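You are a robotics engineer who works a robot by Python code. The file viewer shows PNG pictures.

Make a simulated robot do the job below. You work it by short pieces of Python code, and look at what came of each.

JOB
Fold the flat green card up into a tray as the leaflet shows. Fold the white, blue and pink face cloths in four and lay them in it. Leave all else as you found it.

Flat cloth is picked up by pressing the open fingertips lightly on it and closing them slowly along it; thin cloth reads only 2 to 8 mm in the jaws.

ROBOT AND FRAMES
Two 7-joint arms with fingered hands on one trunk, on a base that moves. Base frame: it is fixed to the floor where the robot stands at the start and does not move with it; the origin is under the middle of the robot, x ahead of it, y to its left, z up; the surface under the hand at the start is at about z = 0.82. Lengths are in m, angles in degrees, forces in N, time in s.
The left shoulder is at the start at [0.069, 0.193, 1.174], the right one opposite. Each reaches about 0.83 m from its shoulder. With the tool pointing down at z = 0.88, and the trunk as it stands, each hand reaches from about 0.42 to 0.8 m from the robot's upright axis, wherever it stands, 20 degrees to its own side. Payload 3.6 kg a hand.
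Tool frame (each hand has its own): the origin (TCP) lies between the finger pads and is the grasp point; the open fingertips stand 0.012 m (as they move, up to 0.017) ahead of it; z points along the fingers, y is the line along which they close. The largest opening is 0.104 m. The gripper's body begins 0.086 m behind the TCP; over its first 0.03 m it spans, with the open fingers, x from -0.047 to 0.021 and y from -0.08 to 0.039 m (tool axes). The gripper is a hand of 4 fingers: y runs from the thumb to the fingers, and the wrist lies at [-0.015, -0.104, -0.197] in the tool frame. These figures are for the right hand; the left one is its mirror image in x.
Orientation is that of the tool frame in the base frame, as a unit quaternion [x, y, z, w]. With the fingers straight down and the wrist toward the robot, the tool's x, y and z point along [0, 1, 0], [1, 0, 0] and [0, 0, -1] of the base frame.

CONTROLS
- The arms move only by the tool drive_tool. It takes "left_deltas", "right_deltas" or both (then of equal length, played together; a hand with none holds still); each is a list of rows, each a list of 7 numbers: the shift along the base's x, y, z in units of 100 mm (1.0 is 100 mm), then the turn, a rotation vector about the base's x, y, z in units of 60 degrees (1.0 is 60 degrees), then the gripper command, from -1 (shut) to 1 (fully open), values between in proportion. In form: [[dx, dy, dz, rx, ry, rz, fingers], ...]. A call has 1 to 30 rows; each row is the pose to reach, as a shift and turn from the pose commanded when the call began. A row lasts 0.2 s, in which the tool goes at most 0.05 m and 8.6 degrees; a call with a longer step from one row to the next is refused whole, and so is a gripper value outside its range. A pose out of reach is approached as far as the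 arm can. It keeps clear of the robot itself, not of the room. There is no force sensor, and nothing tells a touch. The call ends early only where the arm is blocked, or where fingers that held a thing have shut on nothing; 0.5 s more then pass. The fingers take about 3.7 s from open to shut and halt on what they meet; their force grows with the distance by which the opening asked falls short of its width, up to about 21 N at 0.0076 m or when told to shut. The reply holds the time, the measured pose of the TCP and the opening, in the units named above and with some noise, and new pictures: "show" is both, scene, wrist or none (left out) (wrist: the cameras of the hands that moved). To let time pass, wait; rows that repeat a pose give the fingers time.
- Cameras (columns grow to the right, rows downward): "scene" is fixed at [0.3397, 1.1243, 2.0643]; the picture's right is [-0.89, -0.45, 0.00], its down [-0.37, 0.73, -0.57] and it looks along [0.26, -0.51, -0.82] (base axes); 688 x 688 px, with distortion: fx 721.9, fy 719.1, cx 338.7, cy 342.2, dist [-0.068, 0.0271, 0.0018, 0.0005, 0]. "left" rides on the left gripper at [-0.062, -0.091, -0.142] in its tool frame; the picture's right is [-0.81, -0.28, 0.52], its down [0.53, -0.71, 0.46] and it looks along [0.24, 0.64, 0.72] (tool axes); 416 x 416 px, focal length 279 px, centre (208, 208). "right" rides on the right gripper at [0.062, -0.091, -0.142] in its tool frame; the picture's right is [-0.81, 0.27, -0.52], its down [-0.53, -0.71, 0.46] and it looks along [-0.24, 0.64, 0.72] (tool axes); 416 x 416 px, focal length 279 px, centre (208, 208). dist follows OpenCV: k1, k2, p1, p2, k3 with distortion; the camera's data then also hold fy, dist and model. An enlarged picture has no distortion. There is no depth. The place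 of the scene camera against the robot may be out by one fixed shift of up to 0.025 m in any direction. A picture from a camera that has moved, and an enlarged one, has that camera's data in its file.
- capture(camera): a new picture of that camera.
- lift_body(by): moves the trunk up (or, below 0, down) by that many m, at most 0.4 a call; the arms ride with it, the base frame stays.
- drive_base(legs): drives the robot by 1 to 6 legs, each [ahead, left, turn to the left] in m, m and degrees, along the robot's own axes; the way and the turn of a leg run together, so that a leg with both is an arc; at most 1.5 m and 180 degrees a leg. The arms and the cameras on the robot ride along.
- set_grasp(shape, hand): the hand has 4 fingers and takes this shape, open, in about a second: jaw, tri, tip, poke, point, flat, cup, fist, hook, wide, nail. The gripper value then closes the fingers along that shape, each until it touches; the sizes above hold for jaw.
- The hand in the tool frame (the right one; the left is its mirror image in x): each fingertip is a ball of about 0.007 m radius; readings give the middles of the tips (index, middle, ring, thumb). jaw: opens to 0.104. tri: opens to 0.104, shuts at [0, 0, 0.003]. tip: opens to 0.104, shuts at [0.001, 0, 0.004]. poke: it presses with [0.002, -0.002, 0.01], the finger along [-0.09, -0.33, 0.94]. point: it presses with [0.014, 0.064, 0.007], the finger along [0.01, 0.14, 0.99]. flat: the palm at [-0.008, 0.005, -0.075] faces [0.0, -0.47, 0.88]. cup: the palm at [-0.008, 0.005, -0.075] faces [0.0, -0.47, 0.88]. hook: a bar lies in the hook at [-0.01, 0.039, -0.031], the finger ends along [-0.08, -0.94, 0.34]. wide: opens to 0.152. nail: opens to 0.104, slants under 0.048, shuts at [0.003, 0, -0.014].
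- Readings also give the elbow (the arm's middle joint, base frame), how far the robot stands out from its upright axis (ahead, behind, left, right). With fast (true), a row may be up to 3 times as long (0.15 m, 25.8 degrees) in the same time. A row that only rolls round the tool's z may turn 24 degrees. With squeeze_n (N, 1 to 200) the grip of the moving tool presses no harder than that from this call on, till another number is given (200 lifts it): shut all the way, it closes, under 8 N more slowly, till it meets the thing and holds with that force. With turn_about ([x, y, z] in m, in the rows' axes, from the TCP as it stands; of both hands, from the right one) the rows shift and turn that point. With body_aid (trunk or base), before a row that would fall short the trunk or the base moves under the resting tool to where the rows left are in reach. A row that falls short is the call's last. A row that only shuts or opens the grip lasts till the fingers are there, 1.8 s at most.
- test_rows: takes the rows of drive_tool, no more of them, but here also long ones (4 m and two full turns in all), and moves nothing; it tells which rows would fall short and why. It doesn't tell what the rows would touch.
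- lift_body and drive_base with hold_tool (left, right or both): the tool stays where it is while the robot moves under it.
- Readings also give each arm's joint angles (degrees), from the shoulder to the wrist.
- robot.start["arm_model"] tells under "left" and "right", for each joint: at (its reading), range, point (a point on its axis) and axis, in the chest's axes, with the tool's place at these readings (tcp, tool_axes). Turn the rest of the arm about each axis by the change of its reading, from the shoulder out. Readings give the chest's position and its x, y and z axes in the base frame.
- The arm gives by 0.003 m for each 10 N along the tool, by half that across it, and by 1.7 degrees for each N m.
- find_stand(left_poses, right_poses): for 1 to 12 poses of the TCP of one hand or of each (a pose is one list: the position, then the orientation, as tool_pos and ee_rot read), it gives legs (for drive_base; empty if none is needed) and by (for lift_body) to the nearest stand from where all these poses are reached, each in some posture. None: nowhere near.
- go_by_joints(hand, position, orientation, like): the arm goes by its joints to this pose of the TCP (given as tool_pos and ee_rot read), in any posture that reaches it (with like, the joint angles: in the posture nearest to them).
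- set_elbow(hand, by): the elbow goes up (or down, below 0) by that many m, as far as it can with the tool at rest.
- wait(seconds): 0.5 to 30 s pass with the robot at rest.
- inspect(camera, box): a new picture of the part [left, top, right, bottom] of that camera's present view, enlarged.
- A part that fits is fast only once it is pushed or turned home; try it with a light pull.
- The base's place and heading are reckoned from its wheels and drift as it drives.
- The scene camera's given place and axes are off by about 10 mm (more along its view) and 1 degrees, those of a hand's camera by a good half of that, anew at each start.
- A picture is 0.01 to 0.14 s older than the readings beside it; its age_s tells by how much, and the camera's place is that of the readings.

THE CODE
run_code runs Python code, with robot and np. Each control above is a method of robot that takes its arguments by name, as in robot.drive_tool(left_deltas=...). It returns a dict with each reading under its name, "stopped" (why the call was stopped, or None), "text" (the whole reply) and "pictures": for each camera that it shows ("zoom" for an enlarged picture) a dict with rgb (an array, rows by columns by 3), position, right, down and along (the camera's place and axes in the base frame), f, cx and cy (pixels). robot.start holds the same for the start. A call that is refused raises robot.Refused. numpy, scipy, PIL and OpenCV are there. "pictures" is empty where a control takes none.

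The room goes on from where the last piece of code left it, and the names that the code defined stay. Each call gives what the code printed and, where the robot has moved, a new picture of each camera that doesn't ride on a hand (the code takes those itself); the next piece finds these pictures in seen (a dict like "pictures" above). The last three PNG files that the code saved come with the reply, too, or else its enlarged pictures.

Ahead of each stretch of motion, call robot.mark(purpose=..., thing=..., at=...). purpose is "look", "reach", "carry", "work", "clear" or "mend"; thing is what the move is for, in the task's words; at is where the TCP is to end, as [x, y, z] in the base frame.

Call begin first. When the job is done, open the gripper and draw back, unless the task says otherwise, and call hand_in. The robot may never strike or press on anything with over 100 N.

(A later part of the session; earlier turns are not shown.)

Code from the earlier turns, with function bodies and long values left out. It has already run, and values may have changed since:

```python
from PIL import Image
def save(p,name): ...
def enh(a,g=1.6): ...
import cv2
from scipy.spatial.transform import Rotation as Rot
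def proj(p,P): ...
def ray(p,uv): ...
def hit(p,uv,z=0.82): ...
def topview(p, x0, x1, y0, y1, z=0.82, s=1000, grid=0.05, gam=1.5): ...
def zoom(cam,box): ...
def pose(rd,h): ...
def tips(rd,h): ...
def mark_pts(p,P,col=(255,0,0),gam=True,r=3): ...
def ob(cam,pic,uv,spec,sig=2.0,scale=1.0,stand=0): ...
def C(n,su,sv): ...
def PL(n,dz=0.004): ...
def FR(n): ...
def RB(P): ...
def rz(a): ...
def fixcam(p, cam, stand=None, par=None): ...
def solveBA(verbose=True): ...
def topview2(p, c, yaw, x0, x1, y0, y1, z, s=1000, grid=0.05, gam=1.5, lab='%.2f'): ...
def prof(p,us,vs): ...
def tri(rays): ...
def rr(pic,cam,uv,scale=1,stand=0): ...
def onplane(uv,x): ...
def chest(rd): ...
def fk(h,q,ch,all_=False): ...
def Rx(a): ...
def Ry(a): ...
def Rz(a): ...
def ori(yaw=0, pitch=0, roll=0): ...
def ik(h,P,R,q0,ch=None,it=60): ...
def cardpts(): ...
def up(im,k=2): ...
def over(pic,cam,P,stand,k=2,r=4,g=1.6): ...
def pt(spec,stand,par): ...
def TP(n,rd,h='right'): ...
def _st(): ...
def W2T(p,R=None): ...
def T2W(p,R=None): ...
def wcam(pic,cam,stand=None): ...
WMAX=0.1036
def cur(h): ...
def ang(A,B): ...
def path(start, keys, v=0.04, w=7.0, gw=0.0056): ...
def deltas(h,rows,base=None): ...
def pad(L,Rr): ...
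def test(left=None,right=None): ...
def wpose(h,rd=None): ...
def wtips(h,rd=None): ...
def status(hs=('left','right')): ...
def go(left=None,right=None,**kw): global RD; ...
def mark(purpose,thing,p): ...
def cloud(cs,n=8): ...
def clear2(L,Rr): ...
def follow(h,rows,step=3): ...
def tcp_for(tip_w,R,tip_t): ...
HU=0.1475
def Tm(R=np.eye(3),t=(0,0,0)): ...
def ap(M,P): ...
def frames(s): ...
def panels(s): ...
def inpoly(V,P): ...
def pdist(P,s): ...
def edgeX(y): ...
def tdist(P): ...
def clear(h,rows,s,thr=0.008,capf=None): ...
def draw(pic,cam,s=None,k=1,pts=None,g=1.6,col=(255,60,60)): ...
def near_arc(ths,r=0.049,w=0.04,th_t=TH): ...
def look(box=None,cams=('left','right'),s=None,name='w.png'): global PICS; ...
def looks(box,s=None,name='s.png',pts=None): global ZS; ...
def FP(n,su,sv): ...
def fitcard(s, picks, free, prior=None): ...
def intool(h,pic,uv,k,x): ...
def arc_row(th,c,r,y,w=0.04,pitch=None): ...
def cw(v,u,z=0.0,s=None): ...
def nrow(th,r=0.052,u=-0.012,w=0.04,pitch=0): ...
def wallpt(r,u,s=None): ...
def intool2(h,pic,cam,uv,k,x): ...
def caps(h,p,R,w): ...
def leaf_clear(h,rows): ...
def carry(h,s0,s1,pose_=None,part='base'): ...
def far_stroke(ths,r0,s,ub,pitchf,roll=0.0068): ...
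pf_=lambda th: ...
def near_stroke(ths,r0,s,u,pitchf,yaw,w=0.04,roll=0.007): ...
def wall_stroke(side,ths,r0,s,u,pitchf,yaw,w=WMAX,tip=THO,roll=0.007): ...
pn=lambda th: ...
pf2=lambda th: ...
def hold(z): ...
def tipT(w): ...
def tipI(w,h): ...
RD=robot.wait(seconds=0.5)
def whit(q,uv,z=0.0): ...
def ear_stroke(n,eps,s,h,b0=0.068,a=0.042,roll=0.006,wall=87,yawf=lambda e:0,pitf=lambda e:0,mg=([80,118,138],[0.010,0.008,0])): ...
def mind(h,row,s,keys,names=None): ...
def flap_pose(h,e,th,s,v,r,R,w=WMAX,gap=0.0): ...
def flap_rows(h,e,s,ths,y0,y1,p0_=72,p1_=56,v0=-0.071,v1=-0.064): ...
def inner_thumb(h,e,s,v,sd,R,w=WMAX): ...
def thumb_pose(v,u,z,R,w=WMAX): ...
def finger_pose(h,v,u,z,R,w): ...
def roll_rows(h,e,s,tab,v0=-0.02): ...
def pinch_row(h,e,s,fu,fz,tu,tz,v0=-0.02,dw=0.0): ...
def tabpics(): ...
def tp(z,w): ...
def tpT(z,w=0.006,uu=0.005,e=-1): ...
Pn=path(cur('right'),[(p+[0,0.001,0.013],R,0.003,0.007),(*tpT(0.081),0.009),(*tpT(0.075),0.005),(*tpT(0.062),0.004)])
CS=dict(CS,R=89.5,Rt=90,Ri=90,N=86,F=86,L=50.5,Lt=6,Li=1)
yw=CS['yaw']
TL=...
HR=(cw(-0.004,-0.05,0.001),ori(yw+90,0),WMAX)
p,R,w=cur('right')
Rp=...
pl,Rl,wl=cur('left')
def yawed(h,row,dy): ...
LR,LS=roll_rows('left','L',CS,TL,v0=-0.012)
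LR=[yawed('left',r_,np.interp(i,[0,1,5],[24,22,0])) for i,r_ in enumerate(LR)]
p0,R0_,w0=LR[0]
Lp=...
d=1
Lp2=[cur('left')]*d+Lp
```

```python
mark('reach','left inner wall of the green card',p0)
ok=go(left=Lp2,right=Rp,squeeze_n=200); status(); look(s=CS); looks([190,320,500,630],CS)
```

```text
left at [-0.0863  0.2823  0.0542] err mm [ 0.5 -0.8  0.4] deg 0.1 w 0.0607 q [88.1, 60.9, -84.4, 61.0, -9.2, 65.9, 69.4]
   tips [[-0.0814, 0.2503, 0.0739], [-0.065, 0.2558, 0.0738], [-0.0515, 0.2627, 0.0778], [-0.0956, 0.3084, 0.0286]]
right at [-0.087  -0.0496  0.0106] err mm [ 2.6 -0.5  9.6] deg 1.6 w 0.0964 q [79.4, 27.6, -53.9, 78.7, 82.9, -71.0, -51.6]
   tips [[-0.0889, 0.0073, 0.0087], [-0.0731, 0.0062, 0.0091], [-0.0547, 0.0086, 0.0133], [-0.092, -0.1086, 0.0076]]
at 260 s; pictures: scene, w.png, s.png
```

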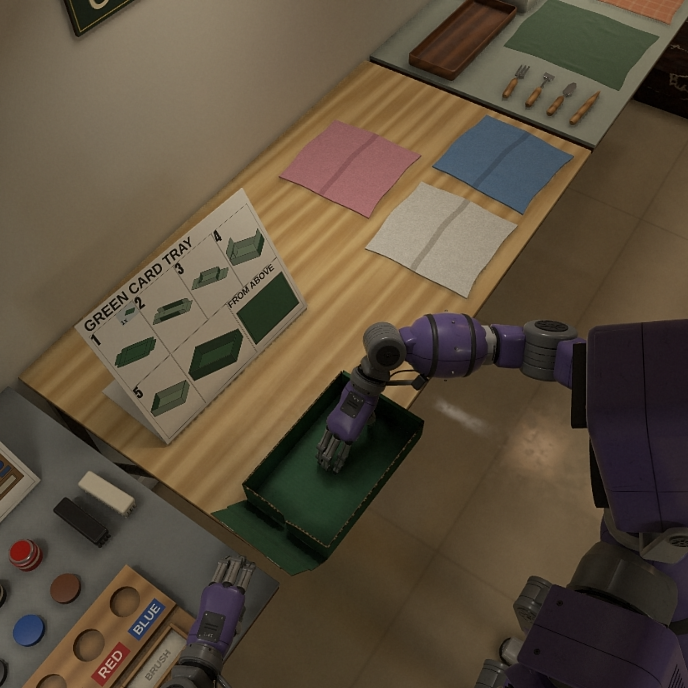

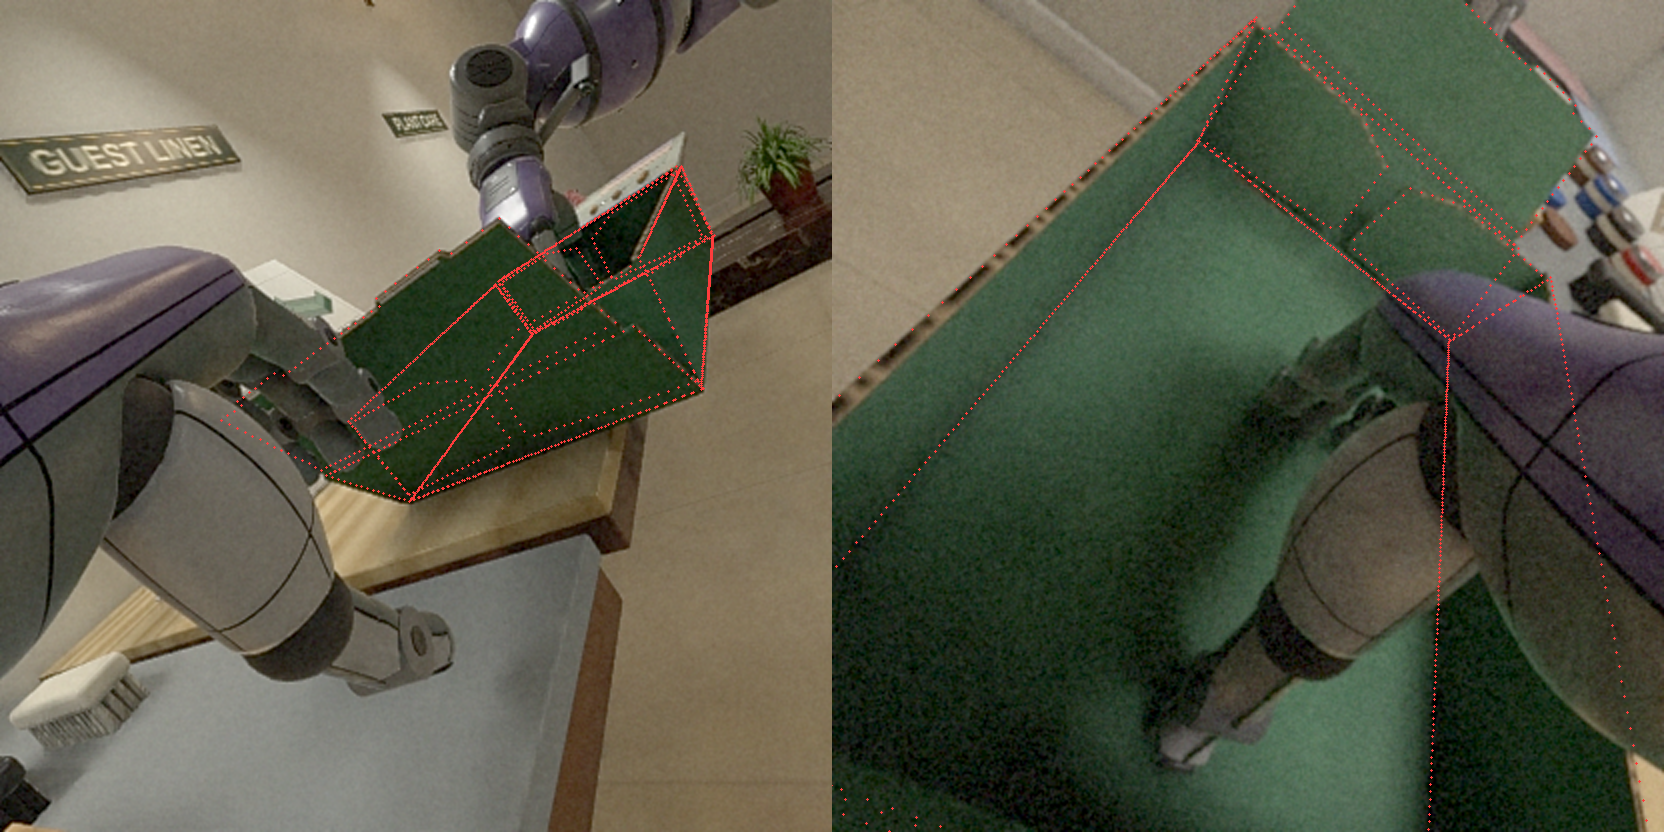

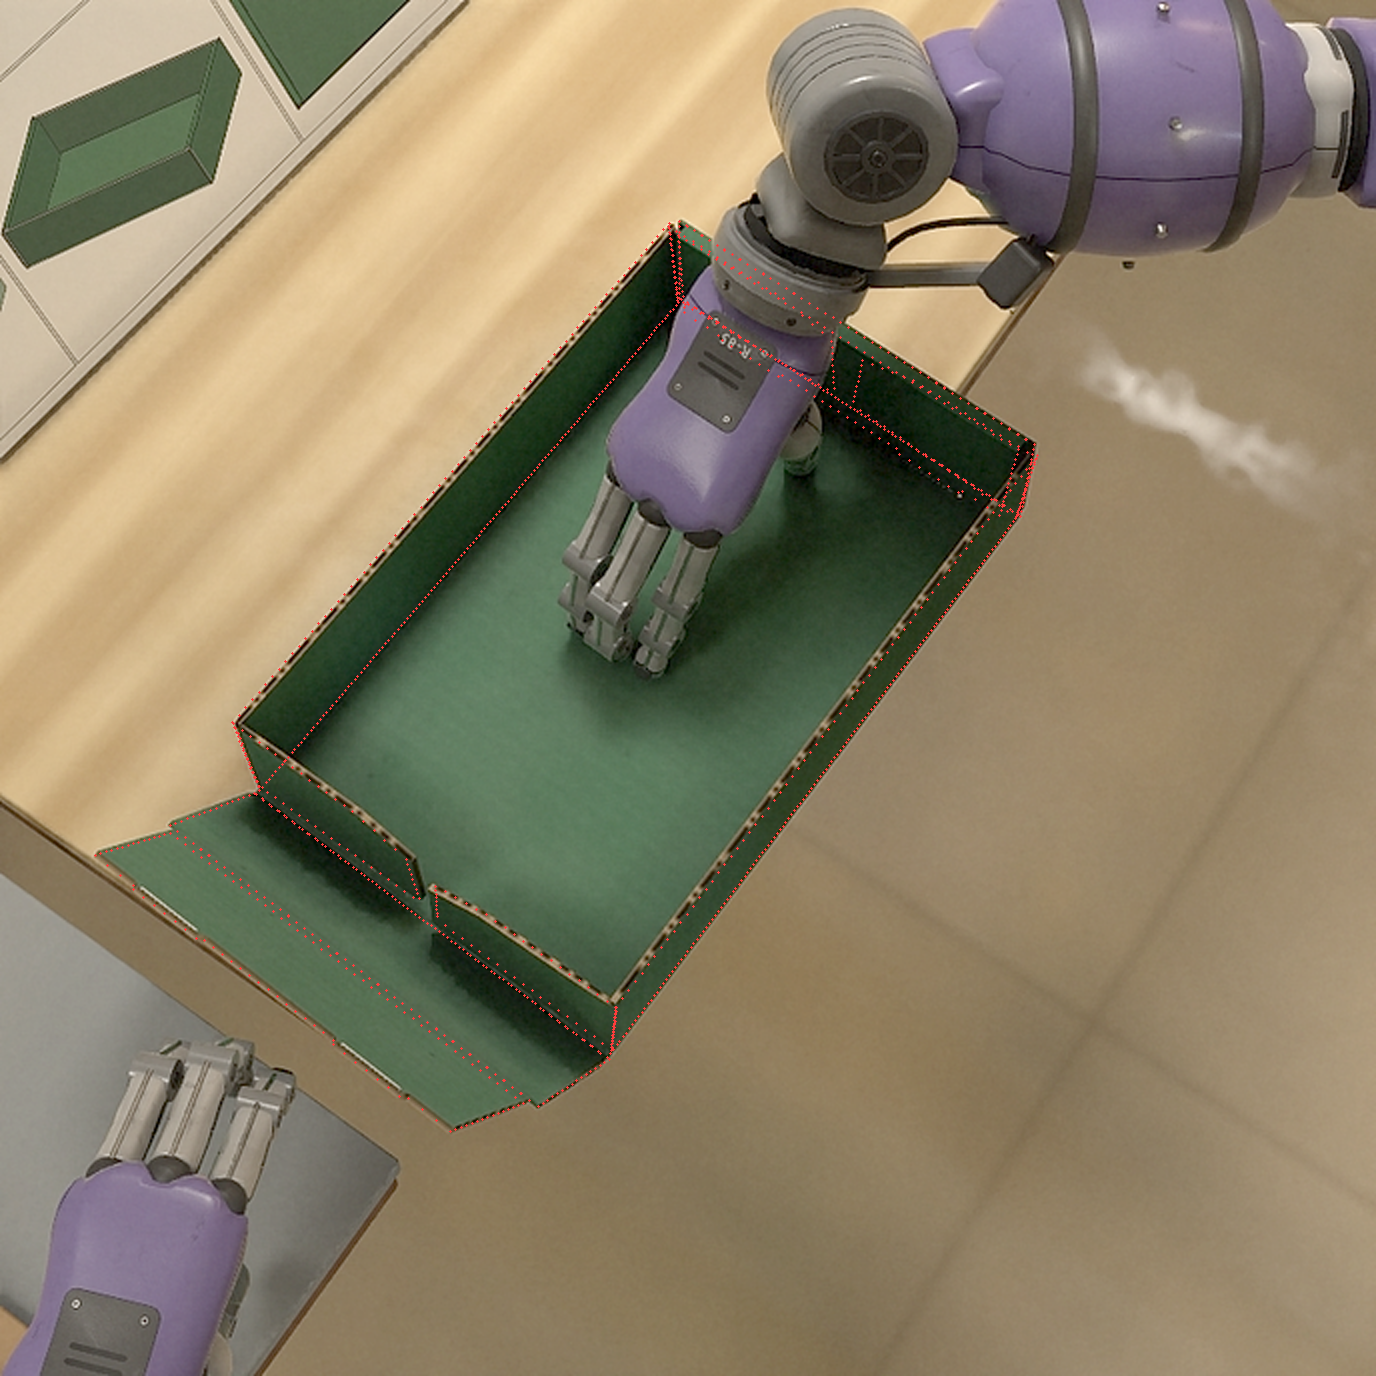

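```python
CS=dict(CS,N=87,F=87,NL=88)
def limit(start,rows):
    out=[]; prev=start
    for r_ in rows:
        if ang(prev[1],r_[1])>8.3 or np.linalg.norm(prev[0]-r_[0])>0.048:
            out.append(((prev[0]+r_[0])/2,Rot.from_rotvec(Rot.from_matrix(r_[1]@prev[1].T).as_rotvec()/2).as_matrix()@prev[1],(prev[2]+r_[2])/2))
        out.append(r_); prev=r_
    return out
X=limit(cur('left'),LR[1:15]); print(len(X))
mark('work','left inner wall of the green card',X[-1][0]); ok=go(left=X); status(); look(s=LS[14]); looks([200,420,380,600],LS[14])
```

```text
14
left at [-0.0835  0.1287  0.0445] err mm [1.1 1.  3.1] deg 0.4 w 0.0403 q [118.3, 38.3, -111.8, 76.3, -48.4, 54.3, 105.3]
   tips [[-0.0918, 0.1032, 0.0396], [-0.0752, 0.1005, 0.0395], [-0.0584, 0.1013, 0.0432], [-0.0817, 0.158, 0.043]]
right at [-0.0861 -0.0493  0.0122] err mm [ 3.6 -0.2 11.2] deg 2.2 w 0.0927 q [79.3, 27.8, -53.6, 78.8, 83.1, -70.6, -51.5]
   tips [[-0.0874, 0.0104, 0.0107], [-0.0708, 0.0042, 0.009], [-0.0533, 0.0086, 0.0156], [-0.0909, -0.1039, 0.0093]]
at 264 s; pictures: scene, w.png, s.png
```

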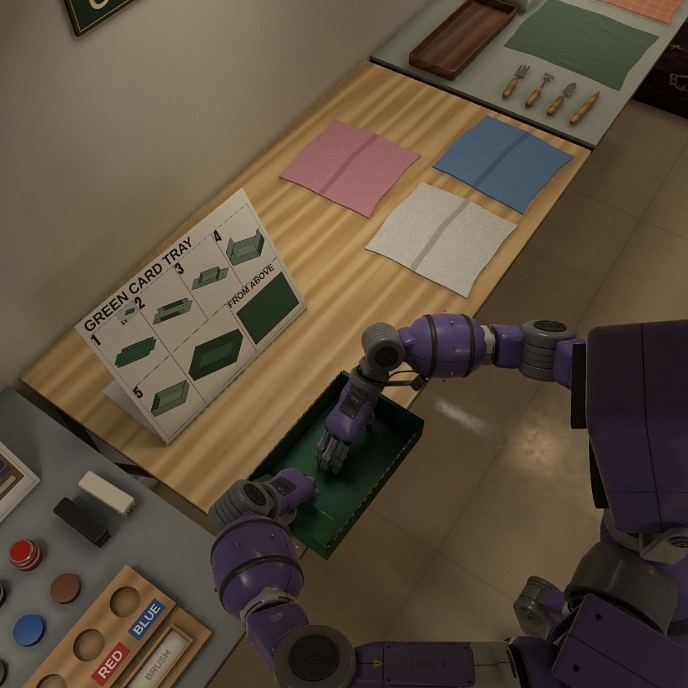

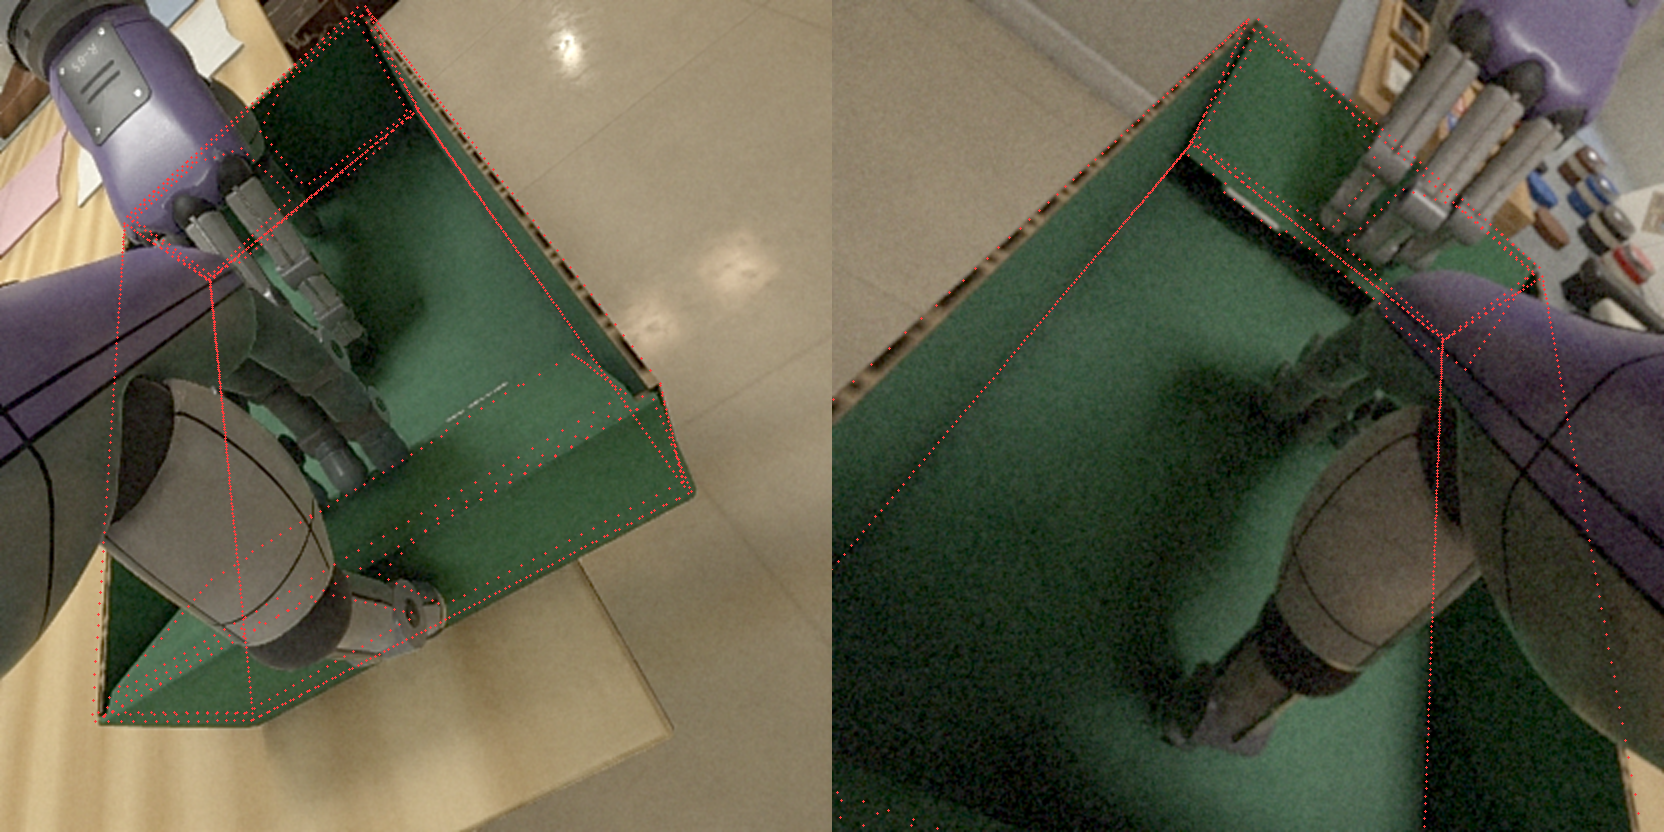

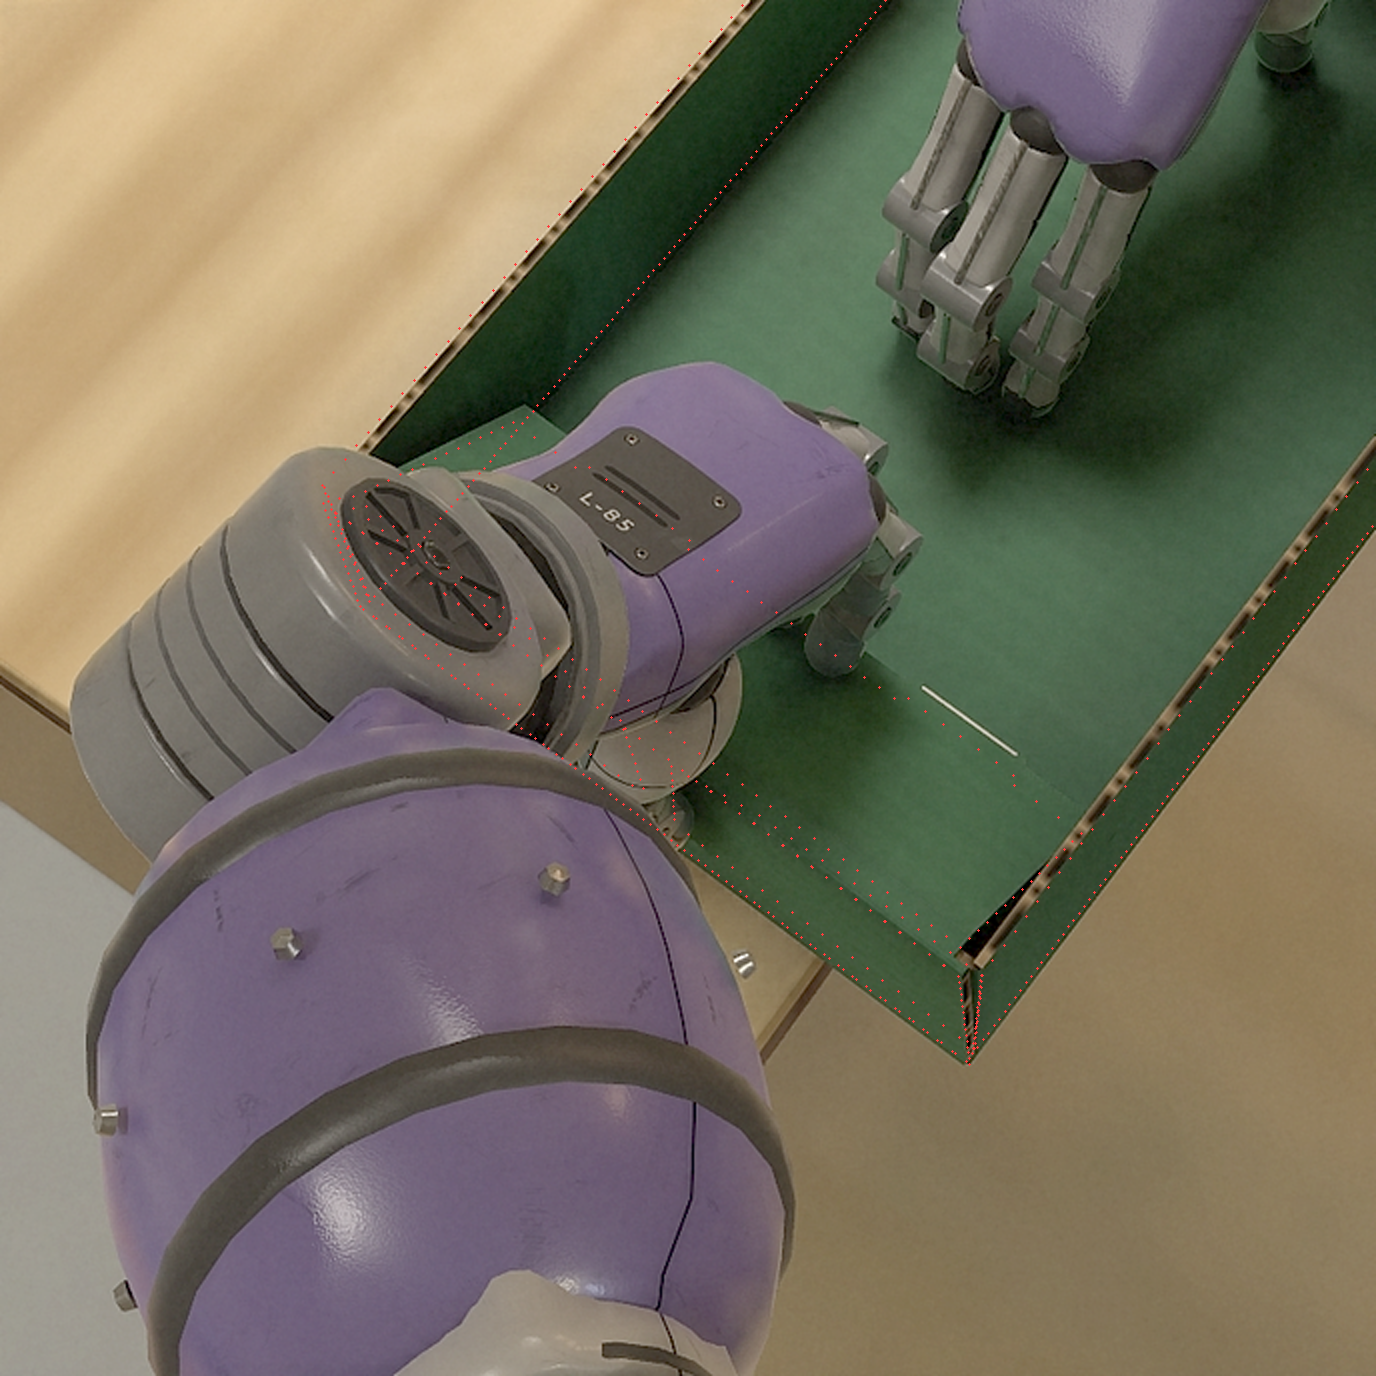

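```python
B=[pinch_row('left','L',CS,*a,v0=-0.012,dw=dw) for a,dw in(((-0.036,0.018,0.008,0.034),0.002),((-0.032,0.0185,0.0075,0.032),0.004),((-0.028,0.019,0.0075,0.030),0.006),((-0.024,0.020,0.0075,0.028),0.008),((-0.020,0.021,0.0075,0.026),0.009),((-0.017,0.0215,0.0075,0.0245),0.01),((-0.015,0.022,0.0075,0.0235),0.01))]
X=limit(cur('left'),LR[15:]+B); clear2(X,None); test(left=X)
mark('work','left inner wall of the green card',X[-1][0]); ok=go(left=X); status(); print(RD['left_fingertips']); look(); looks([200,420,380,600])
```

```text
hand-hand clearance (0.039, 2, 'mid0', 'mid0')
test 9 rows: every row is in reach
left fingertips at the last pose, as now bent (base frame): [[0.627, 0.754, 0.842], [0.644, 0.75, 0.842], [0.66, 0.753, 0.846], [0.643, 0.812, 0.847]]
left at [-0.082   0.1428  0.029 ] err mm [ 1.3 -1.6  2.8] deg 0.6 w 0.0254 q [117.9, 38.2, -114.0, 75.0, -48.4, 53.4, 103.6]
   tips [[-0.0887, 0.1246, 0.0237], [-0.0725, 0.1222, 0.0244], [-0.0554, 0.123, 0.028], [-0.081, 0.1567, 0.029]]
right at [-0.087  -0.0465  0.0108] err mm [2.7 2.6 9.8] deg 1.5 w 0.095 q [79.6, 27.2, -54.2, 78.3, 82.8, -71.1, -51.5]
   tips [[-0.089, 0.0131, 0.0086], [-0.0724, 0.0124, 0.0099], [-0.0549, 0.0118, 0.0133], [-0.0913, -0.1034, 0.0069]]
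[[-0.0054, 0.0189, 0.0039], [0.0109, 0.0202, 0.0033], [0.0279, 0.0179, 0.0], [0.0001, -0.0139, 0.001]]
at 270 s; pictures: scene, w.png, s.png
```

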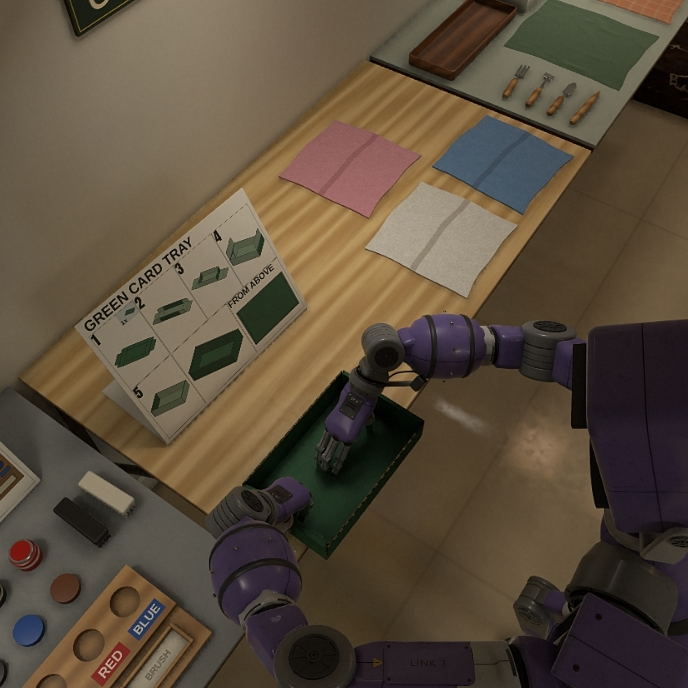

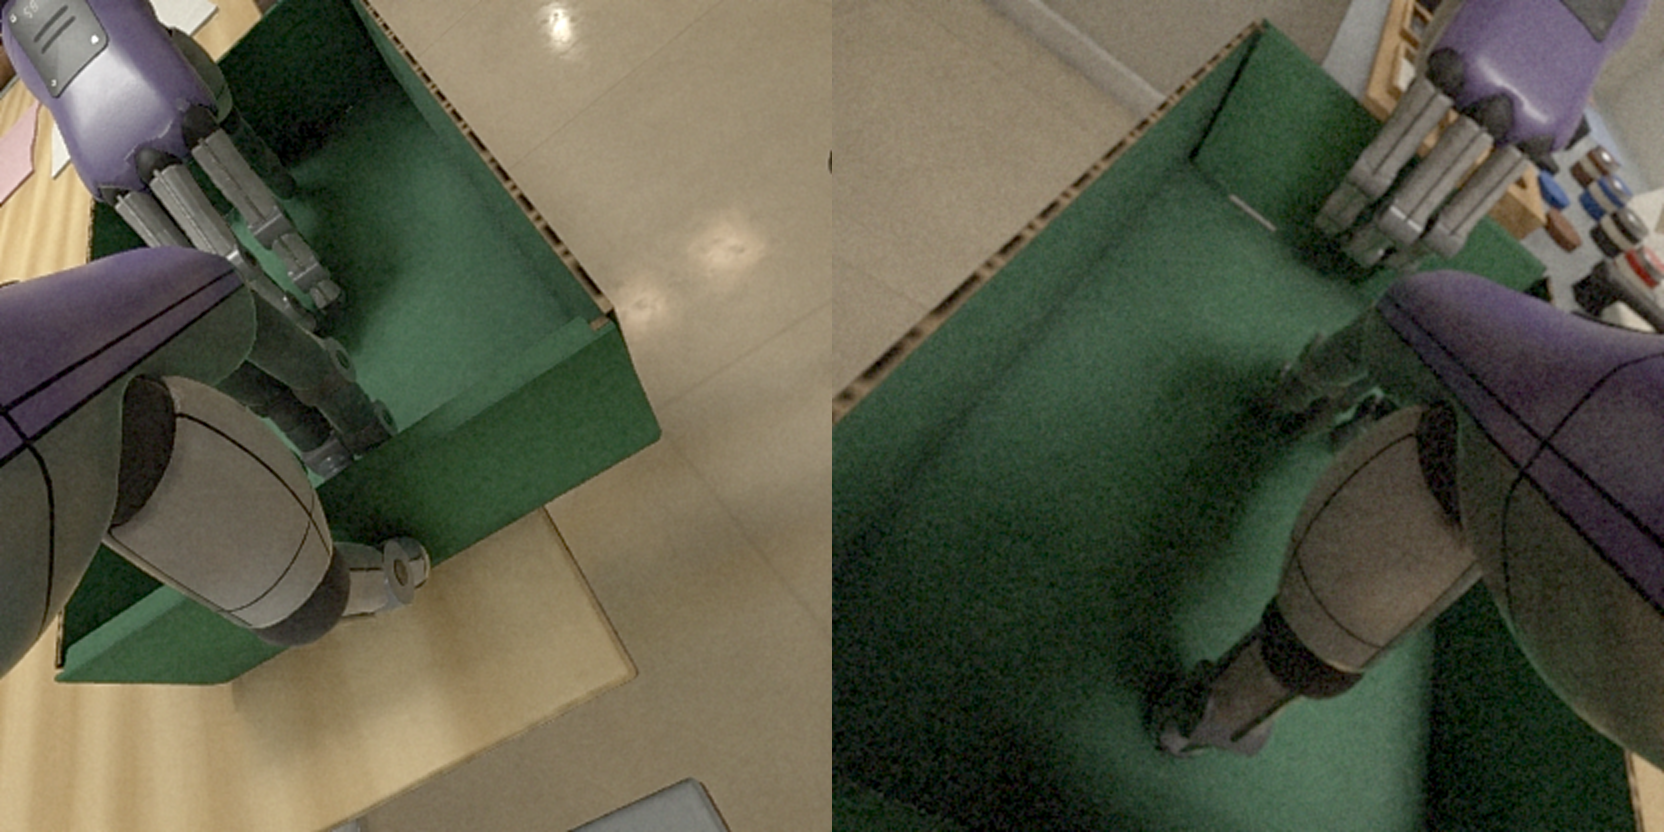

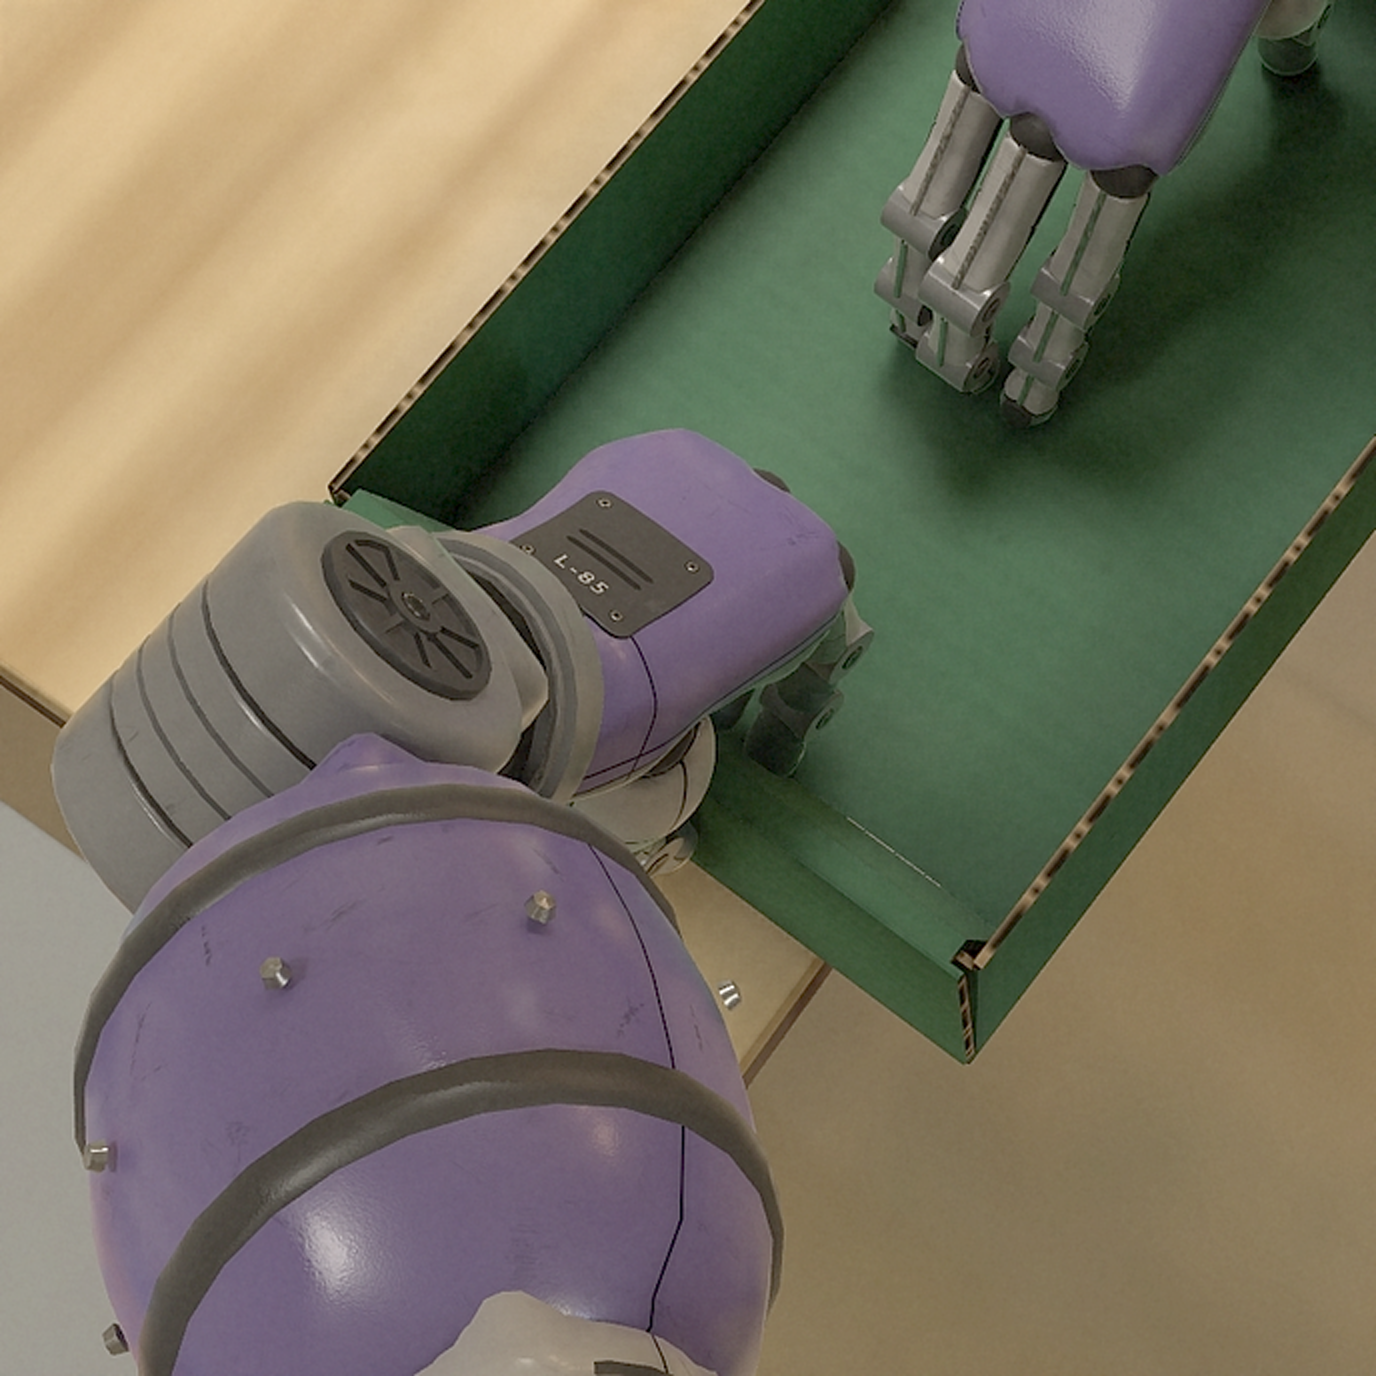

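```python
p,R,w=cur('left')
X=[(p+[0,dy,dz],ori(yw-90,pt),0.0) for dy,dz,pt in((0.0005,0.0015,0),(0.001,0.003,4),(0.001,0.004,8))]
mark('work','left inner wall of the green card',X[-1][0]); ok=go(left=X); status(); print(RD['left_fingertips'])
def cardco(h): return [(Rz(-CS['yaw'])@(x-[CS['x'],CS['y'],0])).round(4).tolist() for x in wtips(h)]
print(cardco('left'))
def tabpicsL():
    z1=zoom('right',[165,65,235,135]); z2=zoom('right',[170,0,250,80]); z3=zoom('scene',[295,520,345,565]); z4=robot.capture(camera='left')['pictures']['left']
    Image.fromarray(np.vstack([np.hstack([draw(z1,'right',None,2,g=2.4),draw(z2,'right',None,2,g=2.4)]),np.hstack([cv2.resize(enh(z3['rgb'],2.2),(832,832)),draw(z4,'left',None,2,g=2.0)])])).save('w.png')
tabpicsL()
```

```text
left at [-0.0826  0.1444  0.0311] err mm [ 0.8 -1.1  0.9] deg 0.5 w 0.0218 q [110.9, 41.4, -106.1, 69.9, -38.9, 58.0, 91.6]
   tips [[-0.0893, 0.1271, 0.0297], [-0.0716, 0.1266, 0.0316], [-0.0576, 0.1257, 0.0334], [-0.0814, 0.1563, 0.0282]]
right at [-0.0869 -0.0461  0.0108] err mm [2.7 3.  9.8] deg 1.6 w 0.0941 q [79.5, 27.3, -54.1, 78.5, 82.9, -71.0, -51.4]
   tips [[-0.0888, 0.0136, 0.0088], [-0.0715, 0.0122, 0.0083], [-0.0547, 0.0122, 0.0134], [-0.0921, -0.1044, 0.0085]]
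[[-0.0054, 0.0174, 0.0037], [0.0123, 0.0168, 0.0018], [0.0263, 0.0169, 0.0], [0.0003, -0.0123, 0.0013]]
[[-0.0166, 0.1258, 0.0297], [0.0011, 0.1266, 0.0316], [0.015, 0.1267, 0.0334], [-0.0109, 0.1555, 0.0282]]
at 272 s; pictures: scene, w.png
```

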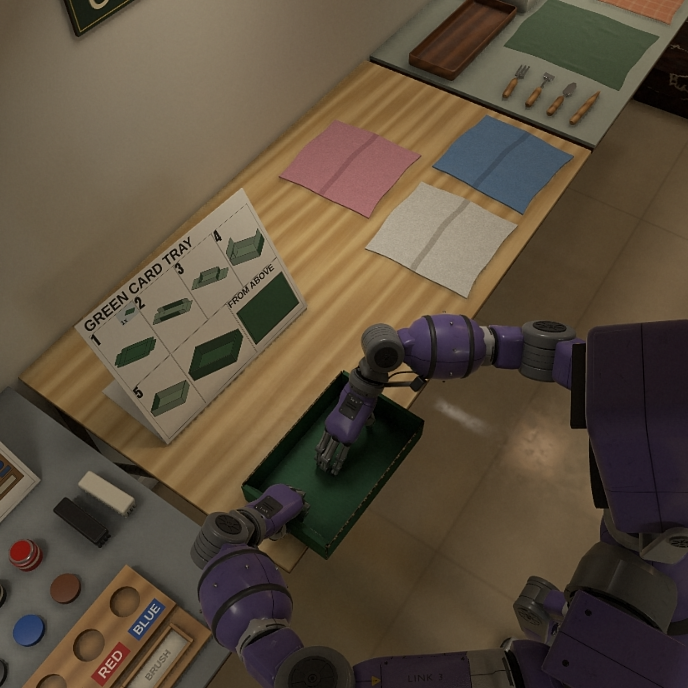

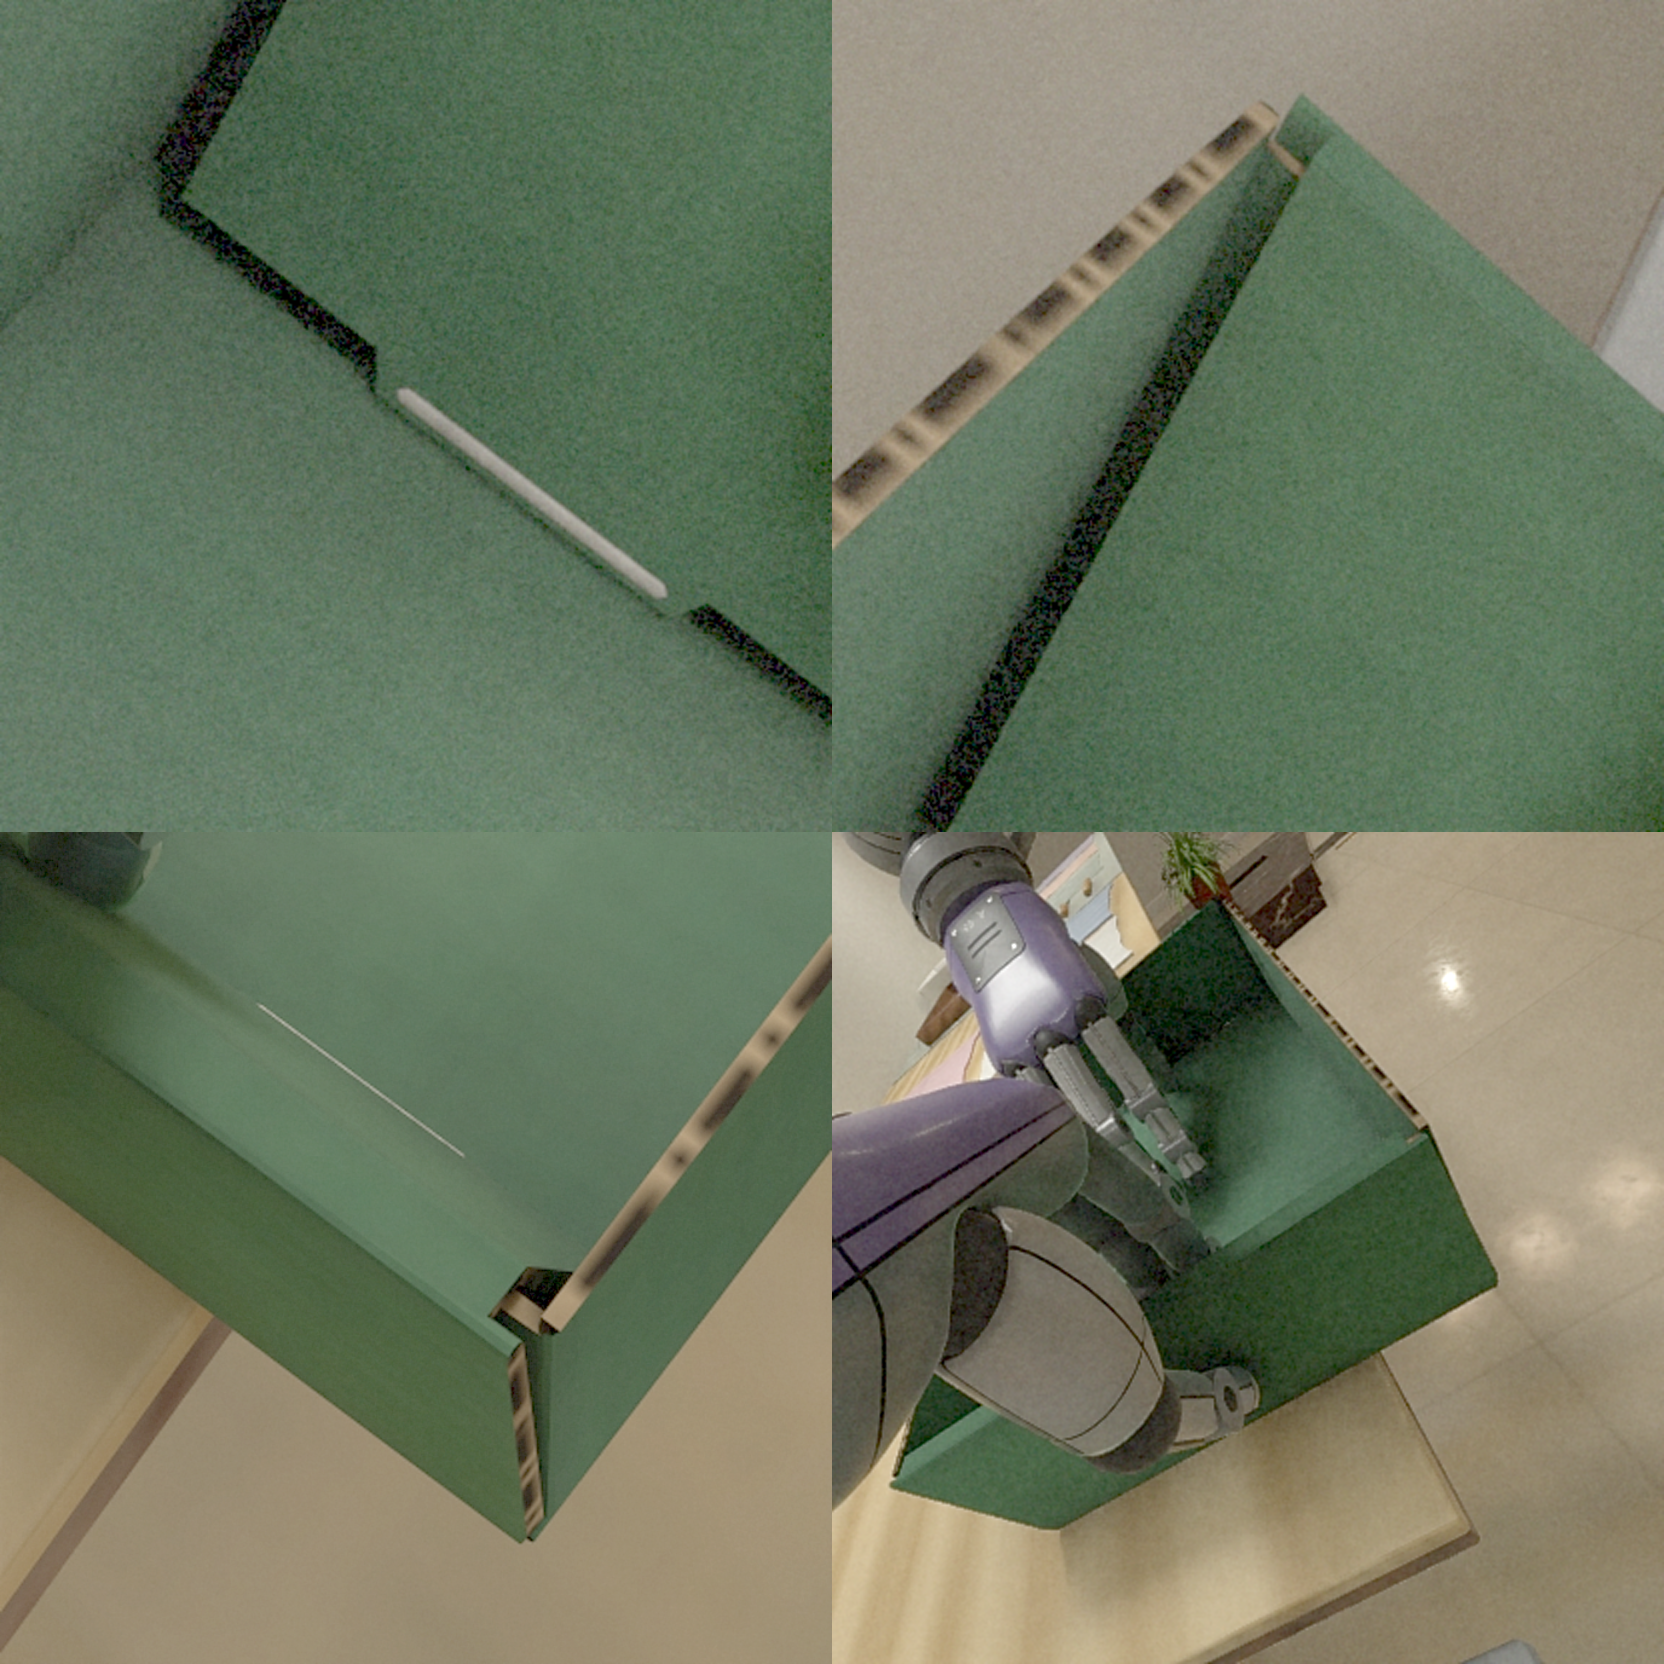

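```python
A=[pinch_row('left','L',CS,*a,v0=-0.012,dw=dw) for a,dw in(((-0.025,0.030,0.009,0.028),0.0),((-0.030,0.025,0.010,0.029),0.0),((-0.034,0.019,0.010,0.029),0.0),((-0.037,0.0135,0.010,0.029),0.0),((-0.037,0.0105,0.009,0.029),0.0))]
B=[pinch_row('left','L',CS,*a,v0=-0.012,dw=dw) for a,dw in(((-0.032,0.0105,0.008,0.028),0.003),((-0.027,0.0105,0.008,0.027),0.005),((-0.022,0.011,0.0085,0.0255),0.007),((-0.018,0.012,0.009,0.024),0.01),((-0.0145,0.013,0.0095,0.0225),0.012),((-0.012,0.014,0.0105,0.021),0.012),((-0.011,0.015,0.011,0.020),0.012))]
X=limit(cur('left'),A+B)
for r_ in X: print(r_[0].round(4).tolist(),round(r_[2],4),round(np.degrees(np.arcsin(r_[1][2,1]))))
clear('left',A,dict(CS,L=90,Lt=105,Li=55),0.005); clear2(X,None)
mark('work','left inner wall of the green card',X[-1][0]); ok=go(left=X,squeeze_n=200); status(); print(cardco('left')); tabpicsL()
```

```text
[-0.0837, 0.1406, 0.0325] 0.0191 3
[-0.0838, 0.1394, 0.0315] 0.0221 -1
[-0.0838, 0.1381, 0.0305] 0.0252 -6
[-0.084, 0.1357, 0.0274] 0.0301 -13
[-0.0842, 0.1339, 0.0246] 0.0345 -18
[-0.0842, 0.1332, 0.023] 0.0346 -22
[-0.0841, 0.1351, 0.0225] 0.0257 -24
[-0.0839, 0.1375, 0.0219] 0.0187 -25
[-0.0837, 0.1402, 0.0214] 0.0118 -25
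[-0.0835, 0.1425, 0.0212] 0.0045 -24
[-0.0834, 0.1446, 0.021] 0 -22
[-0.0832, 0.1466, 0.0208] 0 -17
[-0.0831, 0.1476, 0.0209] 0 -13
left near: {'NL': (0.0005, 4, 'th2'), 'L': (-0.0011, 4, 'th1'), 'Li': (-0.0023, 0, 'mid2'), 'base': (0.0009, 4, 'index2'), 'Lt': (-0.0011, 4, 'th1'), 'table': (0.0025, 4, 'index2')}
hand-hand clearance (0.036, 5, 'mid0', 'mid0')
left at [-0.0826  0.147   0.0222] err mm [ 0.6 -0.7  1.3] deg 0.3 w 0.0185 q [121.2, 34.4, -118.8, 76.3, -55.4, 53.0, 112.0]
   tips [[-0.0884, 0.1352, 0.0161], [-0.0726, 0.1334, 0.0167], [-0.0569, 0.1316, 0.0201], [-0.0821, 0.1541, 0.0229]]
right at [-0.0871 -0.0481  0.0118] err mm [ 2.5  1.  10.8] deg 1.9 w 0.0927 q [79.3, 27.6, -53.8, 78.6, 83.2, -70.9, -51.6]
   tips [[-0.0889, 0.0115, 0.0101], [-0.0727, 0.0056, 0.0087], [-0.0548, 0.0101, 0.0148], [-0.0924, -0.1042, 0.0088]]
[[-0.0163, 0.1339, 0.0161], [-0.0004, 0.1333, 0.0167], [0.0153, 0.1327, 0.0201], [-0.0115, 0.1532, 0.0229]]
at 275 s; pictures: scene, w.png
```

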